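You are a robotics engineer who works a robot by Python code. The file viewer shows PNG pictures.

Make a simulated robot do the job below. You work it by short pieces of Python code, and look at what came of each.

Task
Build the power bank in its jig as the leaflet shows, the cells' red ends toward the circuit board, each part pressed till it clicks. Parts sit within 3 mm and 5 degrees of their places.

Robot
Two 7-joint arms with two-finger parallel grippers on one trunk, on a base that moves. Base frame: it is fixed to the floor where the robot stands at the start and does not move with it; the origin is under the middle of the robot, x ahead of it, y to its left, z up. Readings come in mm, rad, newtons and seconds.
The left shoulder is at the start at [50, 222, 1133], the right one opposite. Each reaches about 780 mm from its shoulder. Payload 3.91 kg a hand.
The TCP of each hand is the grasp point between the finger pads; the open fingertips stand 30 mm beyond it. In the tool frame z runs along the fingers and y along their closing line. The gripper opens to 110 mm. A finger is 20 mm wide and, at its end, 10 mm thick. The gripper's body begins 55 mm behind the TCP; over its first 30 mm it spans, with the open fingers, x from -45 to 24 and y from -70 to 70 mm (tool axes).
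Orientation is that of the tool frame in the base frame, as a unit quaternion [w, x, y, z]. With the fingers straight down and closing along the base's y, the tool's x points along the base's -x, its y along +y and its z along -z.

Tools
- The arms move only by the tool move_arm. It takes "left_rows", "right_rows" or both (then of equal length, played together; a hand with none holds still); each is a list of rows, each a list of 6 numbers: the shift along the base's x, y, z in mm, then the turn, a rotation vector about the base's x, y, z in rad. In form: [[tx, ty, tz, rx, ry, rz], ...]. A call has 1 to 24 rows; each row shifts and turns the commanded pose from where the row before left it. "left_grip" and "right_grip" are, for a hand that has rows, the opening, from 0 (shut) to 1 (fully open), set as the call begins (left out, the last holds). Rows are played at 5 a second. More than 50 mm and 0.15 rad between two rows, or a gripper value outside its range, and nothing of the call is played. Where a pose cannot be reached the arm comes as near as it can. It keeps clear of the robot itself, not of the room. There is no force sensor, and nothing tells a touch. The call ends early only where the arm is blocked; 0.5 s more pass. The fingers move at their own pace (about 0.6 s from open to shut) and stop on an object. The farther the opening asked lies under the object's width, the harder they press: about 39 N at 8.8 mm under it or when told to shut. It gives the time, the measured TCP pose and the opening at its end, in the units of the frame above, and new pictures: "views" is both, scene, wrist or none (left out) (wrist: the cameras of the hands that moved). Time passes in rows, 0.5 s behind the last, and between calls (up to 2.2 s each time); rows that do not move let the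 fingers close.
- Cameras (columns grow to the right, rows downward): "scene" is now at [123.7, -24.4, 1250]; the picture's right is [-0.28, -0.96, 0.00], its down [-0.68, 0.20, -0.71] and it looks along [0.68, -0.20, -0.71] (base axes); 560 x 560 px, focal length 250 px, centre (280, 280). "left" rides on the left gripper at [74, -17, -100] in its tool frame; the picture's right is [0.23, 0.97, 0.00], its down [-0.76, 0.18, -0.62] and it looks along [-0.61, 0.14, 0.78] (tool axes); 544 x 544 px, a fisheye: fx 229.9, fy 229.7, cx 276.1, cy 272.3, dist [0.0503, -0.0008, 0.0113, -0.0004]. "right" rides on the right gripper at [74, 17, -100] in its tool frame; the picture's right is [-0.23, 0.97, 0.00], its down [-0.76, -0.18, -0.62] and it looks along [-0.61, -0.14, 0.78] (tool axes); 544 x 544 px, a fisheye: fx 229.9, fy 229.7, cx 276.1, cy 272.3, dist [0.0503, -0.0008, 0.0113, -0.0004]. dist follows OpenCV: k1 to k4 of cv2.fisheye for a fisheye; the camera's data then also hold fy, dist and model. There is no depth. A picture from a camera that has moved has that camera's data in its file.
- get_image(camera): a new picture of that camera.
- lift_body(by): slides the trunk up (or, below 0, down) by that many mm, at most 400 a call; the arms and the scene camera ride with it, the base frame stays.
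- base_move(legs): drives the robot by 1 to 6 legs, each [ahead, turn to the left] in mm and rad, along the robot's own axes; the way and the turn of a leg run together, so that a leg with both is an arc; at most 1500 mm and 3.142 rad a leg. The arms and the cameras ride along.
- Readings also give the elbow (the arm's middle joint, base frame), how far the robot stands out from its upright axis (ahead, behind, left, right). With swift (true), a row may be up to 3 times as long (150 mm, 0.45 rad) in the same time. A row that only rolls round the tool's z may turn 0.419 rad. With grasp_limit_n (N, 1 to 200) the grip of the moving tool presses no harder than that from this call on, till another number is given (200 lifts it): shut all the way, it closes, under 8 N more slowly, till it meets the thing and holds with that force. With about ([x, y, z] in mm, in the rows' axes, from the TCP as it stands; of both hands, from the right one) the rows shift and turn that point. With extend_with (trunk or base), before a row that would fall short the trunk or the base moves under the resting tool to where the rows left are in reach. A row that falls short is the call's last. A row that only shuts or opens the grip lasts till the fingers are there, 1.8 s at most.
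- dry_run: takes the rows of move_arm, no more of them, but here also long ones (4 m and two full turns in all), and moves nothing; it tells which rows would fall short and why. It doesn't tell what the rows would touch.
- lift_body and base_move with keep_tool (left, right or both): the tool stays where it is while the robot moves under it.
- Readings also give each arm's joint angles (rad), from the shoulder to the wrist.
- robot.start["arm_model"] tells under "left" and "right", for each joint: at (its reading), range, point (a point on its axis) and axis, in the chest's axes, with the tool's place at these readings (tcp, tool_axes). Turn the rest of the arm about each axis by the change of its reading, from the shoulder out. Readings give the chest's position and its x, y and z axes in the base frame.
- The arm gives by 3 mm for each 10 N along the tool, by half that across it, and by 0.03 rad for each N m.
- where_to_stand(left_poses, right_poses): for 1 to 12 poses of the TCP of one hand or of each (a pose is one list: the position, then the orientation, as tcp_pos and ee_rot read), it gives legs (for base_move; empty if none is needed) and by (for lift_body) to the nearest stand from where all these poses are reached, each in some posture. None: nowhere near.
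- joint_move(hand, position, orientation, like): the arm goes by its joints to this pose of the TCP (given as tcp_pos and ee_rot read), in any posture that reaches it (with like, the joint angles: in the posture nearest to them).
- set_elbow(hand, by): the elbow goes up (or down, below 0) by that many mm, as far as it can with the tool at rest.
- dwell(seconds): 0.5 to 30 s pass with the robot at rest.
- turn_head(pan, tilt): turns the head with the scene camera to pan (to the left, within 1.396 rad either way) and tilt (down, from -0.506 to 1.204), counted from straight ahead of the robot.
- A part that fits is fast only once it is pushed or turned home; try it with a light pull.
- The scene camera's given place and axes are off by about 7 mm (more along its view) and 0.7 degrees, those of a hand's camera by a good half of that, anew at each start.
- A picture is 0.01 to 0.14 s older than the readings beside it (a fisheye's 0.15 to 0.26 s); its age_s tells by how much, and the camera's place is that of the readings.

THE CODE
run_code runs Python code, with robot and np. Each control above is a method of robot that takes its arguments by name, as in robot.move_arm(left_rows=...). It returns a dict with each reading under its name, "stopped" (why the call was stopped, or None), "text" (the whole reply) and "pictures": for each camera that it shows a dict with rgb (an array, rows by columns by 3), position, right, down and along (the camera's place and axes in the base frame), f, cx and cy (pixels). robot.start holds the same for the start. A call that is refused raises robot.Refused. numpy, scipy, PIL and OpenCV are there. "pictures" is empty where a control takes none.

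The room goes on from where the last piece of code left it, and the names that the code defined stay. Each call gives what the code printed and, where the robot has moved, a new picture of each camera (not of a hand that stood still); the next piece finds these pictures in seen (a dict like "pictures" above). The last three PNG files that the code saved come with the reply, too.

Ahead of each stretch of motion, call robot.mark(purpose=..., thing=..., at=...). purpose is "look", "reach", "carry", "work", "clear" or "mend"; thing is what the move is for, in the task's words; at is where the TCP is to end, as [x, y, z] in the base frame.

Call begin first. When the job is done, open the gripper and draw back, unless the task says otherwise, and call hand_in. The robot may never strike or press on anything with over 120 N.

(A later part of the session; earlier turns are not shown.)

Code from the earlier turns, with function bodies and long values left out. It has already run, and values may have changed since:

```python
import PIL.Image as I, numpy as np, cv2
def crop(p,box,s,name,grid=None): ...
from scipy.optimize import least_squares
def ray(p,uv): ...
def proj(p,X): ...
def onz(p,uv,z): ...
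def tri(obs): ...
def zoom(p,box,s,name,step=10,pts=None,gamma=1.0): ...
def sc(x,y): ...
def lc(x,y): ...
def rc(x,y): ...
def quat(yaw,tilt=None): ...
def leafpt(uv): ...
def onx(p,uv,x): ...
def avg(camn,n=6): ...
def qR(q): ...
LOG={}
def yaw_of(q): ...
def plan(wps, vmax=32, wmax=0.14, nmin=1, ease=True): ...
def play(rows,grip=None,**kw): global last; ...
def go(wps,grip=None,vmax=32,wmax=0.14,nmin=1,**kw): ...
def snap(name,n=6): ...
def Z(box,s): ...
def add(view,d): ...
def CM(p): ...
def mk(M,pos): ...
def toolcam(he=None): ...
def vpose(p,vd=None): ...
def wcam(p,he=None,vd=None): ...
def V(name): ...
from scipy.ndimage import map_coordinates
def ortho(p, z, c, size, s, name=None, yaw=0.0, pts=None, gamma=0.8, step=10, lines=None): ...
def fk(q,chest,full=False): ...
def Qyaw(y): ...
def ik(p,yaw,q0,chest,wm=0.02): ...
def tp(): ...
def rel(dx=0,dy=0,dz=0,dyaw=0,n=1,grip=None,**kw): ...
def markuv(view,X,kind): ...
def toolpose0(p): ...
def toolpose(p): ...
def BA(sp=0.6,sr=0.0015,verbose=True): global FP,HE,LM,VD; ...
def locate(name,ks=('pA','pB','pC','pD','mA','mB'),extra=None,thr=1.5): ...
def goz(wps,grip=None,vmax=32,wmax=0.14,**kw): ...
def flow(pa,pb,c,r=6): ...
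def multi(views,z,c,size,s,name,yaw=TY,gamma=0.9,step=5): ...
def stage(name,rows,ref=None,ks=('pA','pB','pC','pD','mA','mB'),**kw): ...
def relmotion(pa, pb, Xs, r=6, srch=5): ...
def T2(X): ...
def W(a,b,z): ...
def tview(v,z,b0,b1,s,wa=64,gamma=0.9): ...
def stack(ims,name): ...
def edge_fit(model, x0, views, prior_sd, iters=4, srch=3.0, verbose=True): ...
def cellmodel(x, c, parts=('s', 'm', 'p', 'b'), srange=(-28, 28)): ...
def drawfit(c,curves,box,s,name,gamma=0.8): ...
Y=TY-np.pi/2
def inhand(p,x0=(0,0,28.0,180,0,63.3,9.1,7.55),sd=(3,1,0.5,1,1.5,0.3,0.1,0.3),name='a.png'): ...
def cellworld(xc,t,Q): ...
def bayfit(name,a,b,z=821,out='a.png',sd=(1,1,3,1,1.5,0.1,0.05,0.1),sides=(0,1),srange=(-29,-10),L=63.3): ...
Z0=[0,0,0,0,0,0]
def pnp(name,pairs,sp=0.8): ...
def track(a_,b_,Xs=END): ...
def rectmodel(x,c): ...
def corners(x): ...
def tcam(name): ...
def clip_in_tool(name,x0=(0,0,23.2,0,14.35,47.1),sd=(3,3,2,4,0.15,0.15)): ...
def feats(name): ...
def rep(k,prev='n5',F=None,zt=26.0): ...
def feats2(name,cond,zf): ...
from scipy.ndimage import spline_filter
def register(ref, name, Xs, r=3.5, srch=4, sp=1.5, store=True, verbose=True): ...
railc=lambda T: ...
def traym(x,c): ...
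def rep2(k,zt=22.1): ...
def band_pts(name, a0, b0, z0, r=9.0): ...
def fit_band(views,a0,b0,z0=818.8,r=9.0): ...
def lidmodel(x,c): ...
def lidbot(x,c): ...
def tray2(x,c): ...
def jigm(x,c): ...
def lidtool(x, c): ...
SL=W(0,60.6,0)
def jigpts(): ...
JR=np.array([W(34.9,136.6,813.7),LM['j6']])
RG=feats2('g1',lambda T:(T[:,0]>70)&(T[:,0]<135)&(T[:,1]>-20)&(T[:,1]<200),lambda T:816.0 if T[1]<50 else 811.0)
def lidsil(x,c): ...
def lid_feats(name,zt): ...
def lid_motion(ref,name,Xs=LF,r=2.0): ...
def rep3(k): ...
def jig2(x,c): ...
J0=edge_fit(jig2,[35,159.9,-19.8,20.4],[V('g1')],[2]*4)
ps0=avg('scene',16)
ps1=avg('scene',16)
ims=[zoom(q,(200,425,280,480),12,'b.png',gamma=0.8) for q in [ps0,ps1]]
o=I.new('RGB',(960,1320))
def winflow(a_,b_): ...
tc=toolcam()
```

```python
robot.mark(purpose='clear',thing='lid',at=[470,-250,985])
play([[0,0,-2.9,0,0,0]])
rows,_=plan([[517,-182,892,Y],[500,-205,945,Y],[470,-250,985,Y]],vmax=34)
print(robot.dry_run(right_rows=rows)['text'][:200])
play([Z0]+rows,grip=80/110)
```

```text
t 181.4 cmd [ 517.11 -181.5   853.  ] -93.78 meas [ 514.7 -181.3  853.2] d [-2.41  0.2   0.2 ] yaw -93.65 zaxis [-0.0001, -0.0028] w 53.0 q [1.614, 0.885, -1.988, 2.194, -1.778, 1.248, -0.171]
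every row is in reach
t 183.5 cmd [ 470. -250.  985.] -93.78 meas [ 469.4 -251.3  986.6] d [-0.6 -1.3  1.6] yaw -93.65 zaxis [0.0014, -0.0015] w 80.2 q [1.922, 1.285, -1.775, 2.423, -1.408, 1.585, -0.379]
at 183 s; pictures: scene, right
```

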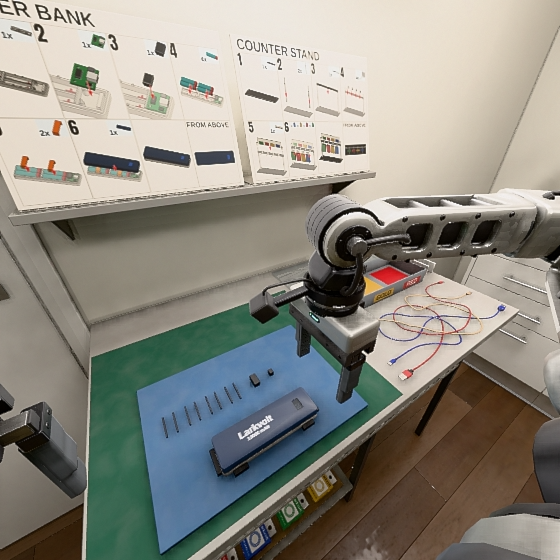

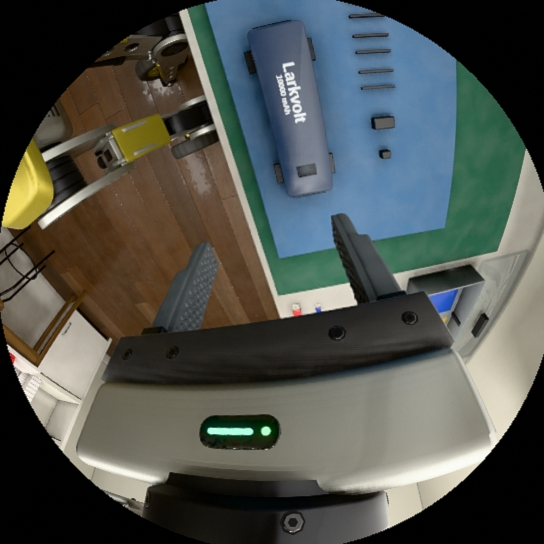

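```python
p=snap('e1',12); p['free']=True
register('g1','e1',np.r_[RG,JR,jigpts()[:2]],srch=4)
c=V('e1')
x=edge_fit(lidmodel,[SL[0],SL[1],833.5,86.1,181.6,53.1],[c],[3,3,0.01,2,2,2]); print('lid',T2(x[:3]),'yaw vs tray %.2f'%(x[3]-90+3.78))
uv=proj(c,[W(0,60,825)])[0].astype(int)
zoom(c,(uv[0]-70,uv[1]-100,uv[0]+70,uv[1]+90),6,'a.png',gamma=0.7,step=20)
ps=avg('scene',16); zoom(ps,(195,370,335,485),8,'b.png',gamma=0.8)
```

```text
e1 cam in tool [  73.47   18.3  -101.27]
e1 <- g1 n 5 tool [-41.53 -10.88 989.59] -cmd [-0.41  0.5   4.59] yaw -93.83 zax [0.0011, 0.0029] res 0.30
  fit [ 514.99 -179.46  833.5    86.03  184.63   52.96] n 94 med|r| 0.19
lid [ -0.84  62.   833.5 ] yaw vs tray -0.19
at 183 s; pictures: a.png, b.png
```

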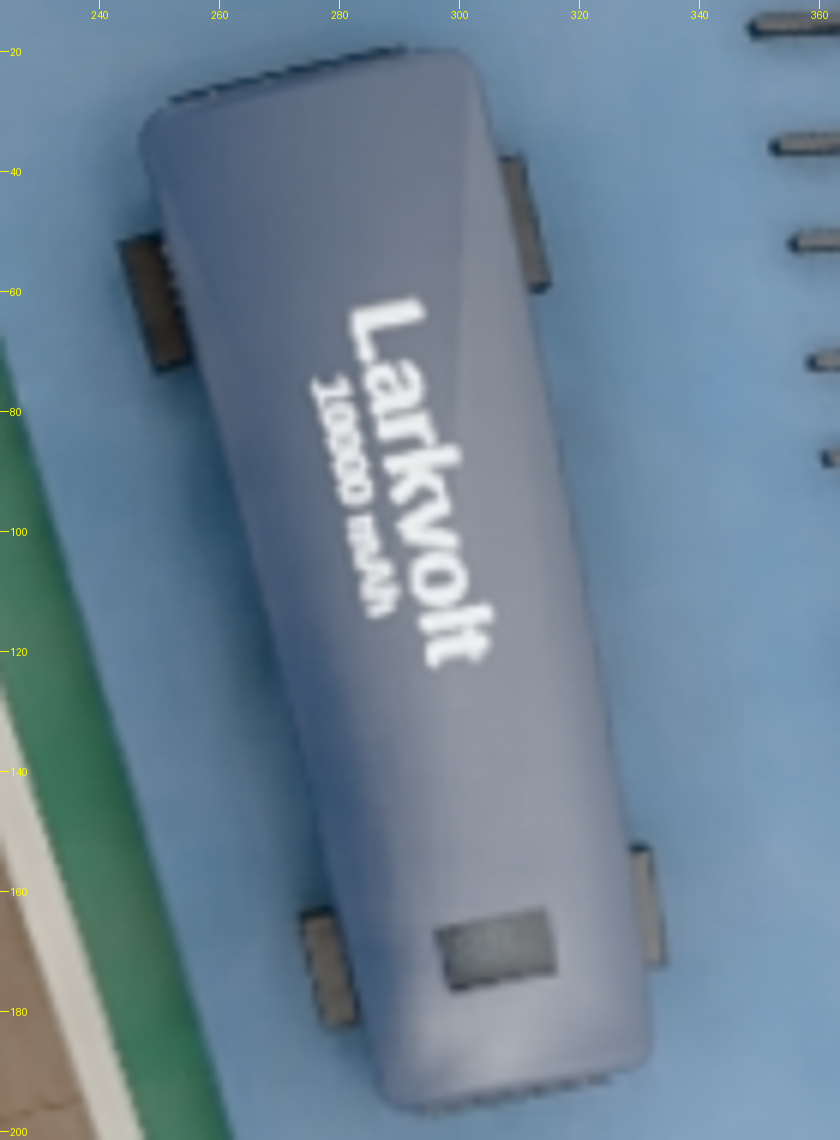

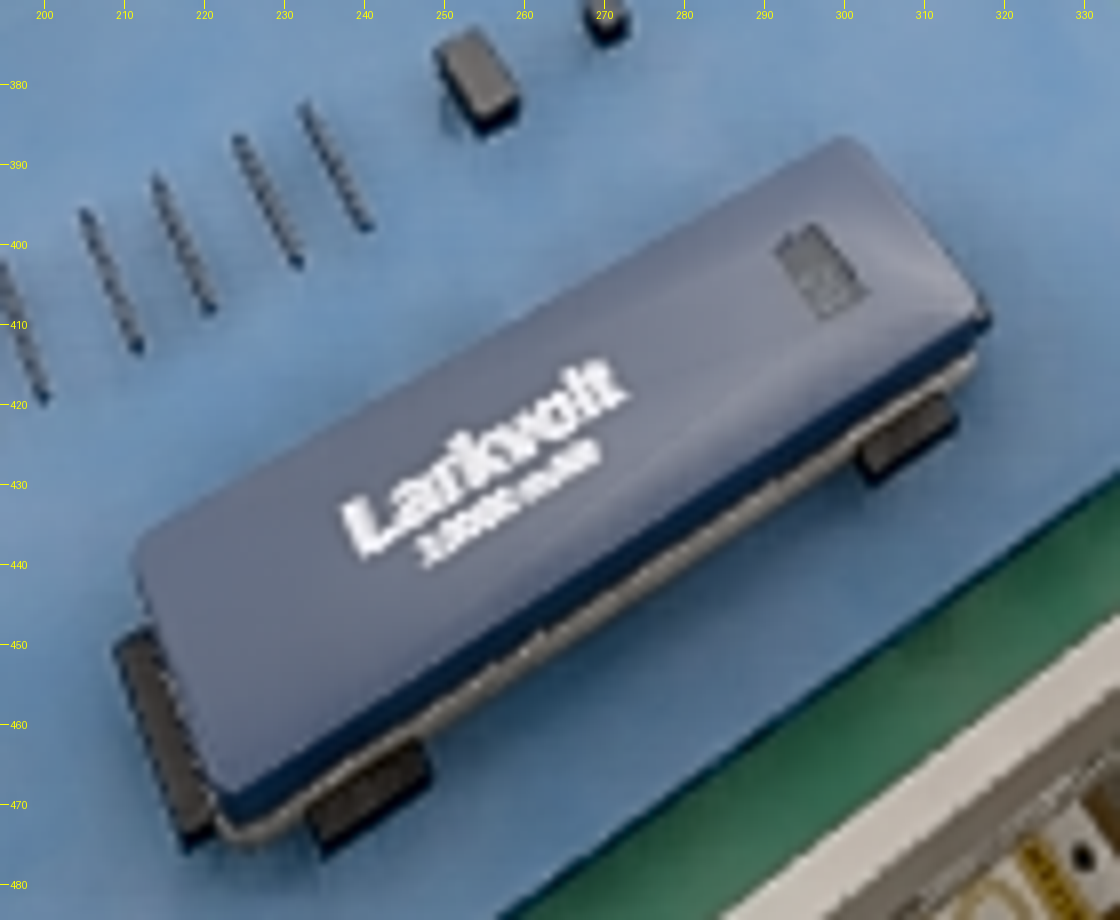

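Request:
hand_in()

```text
Handed in.
```

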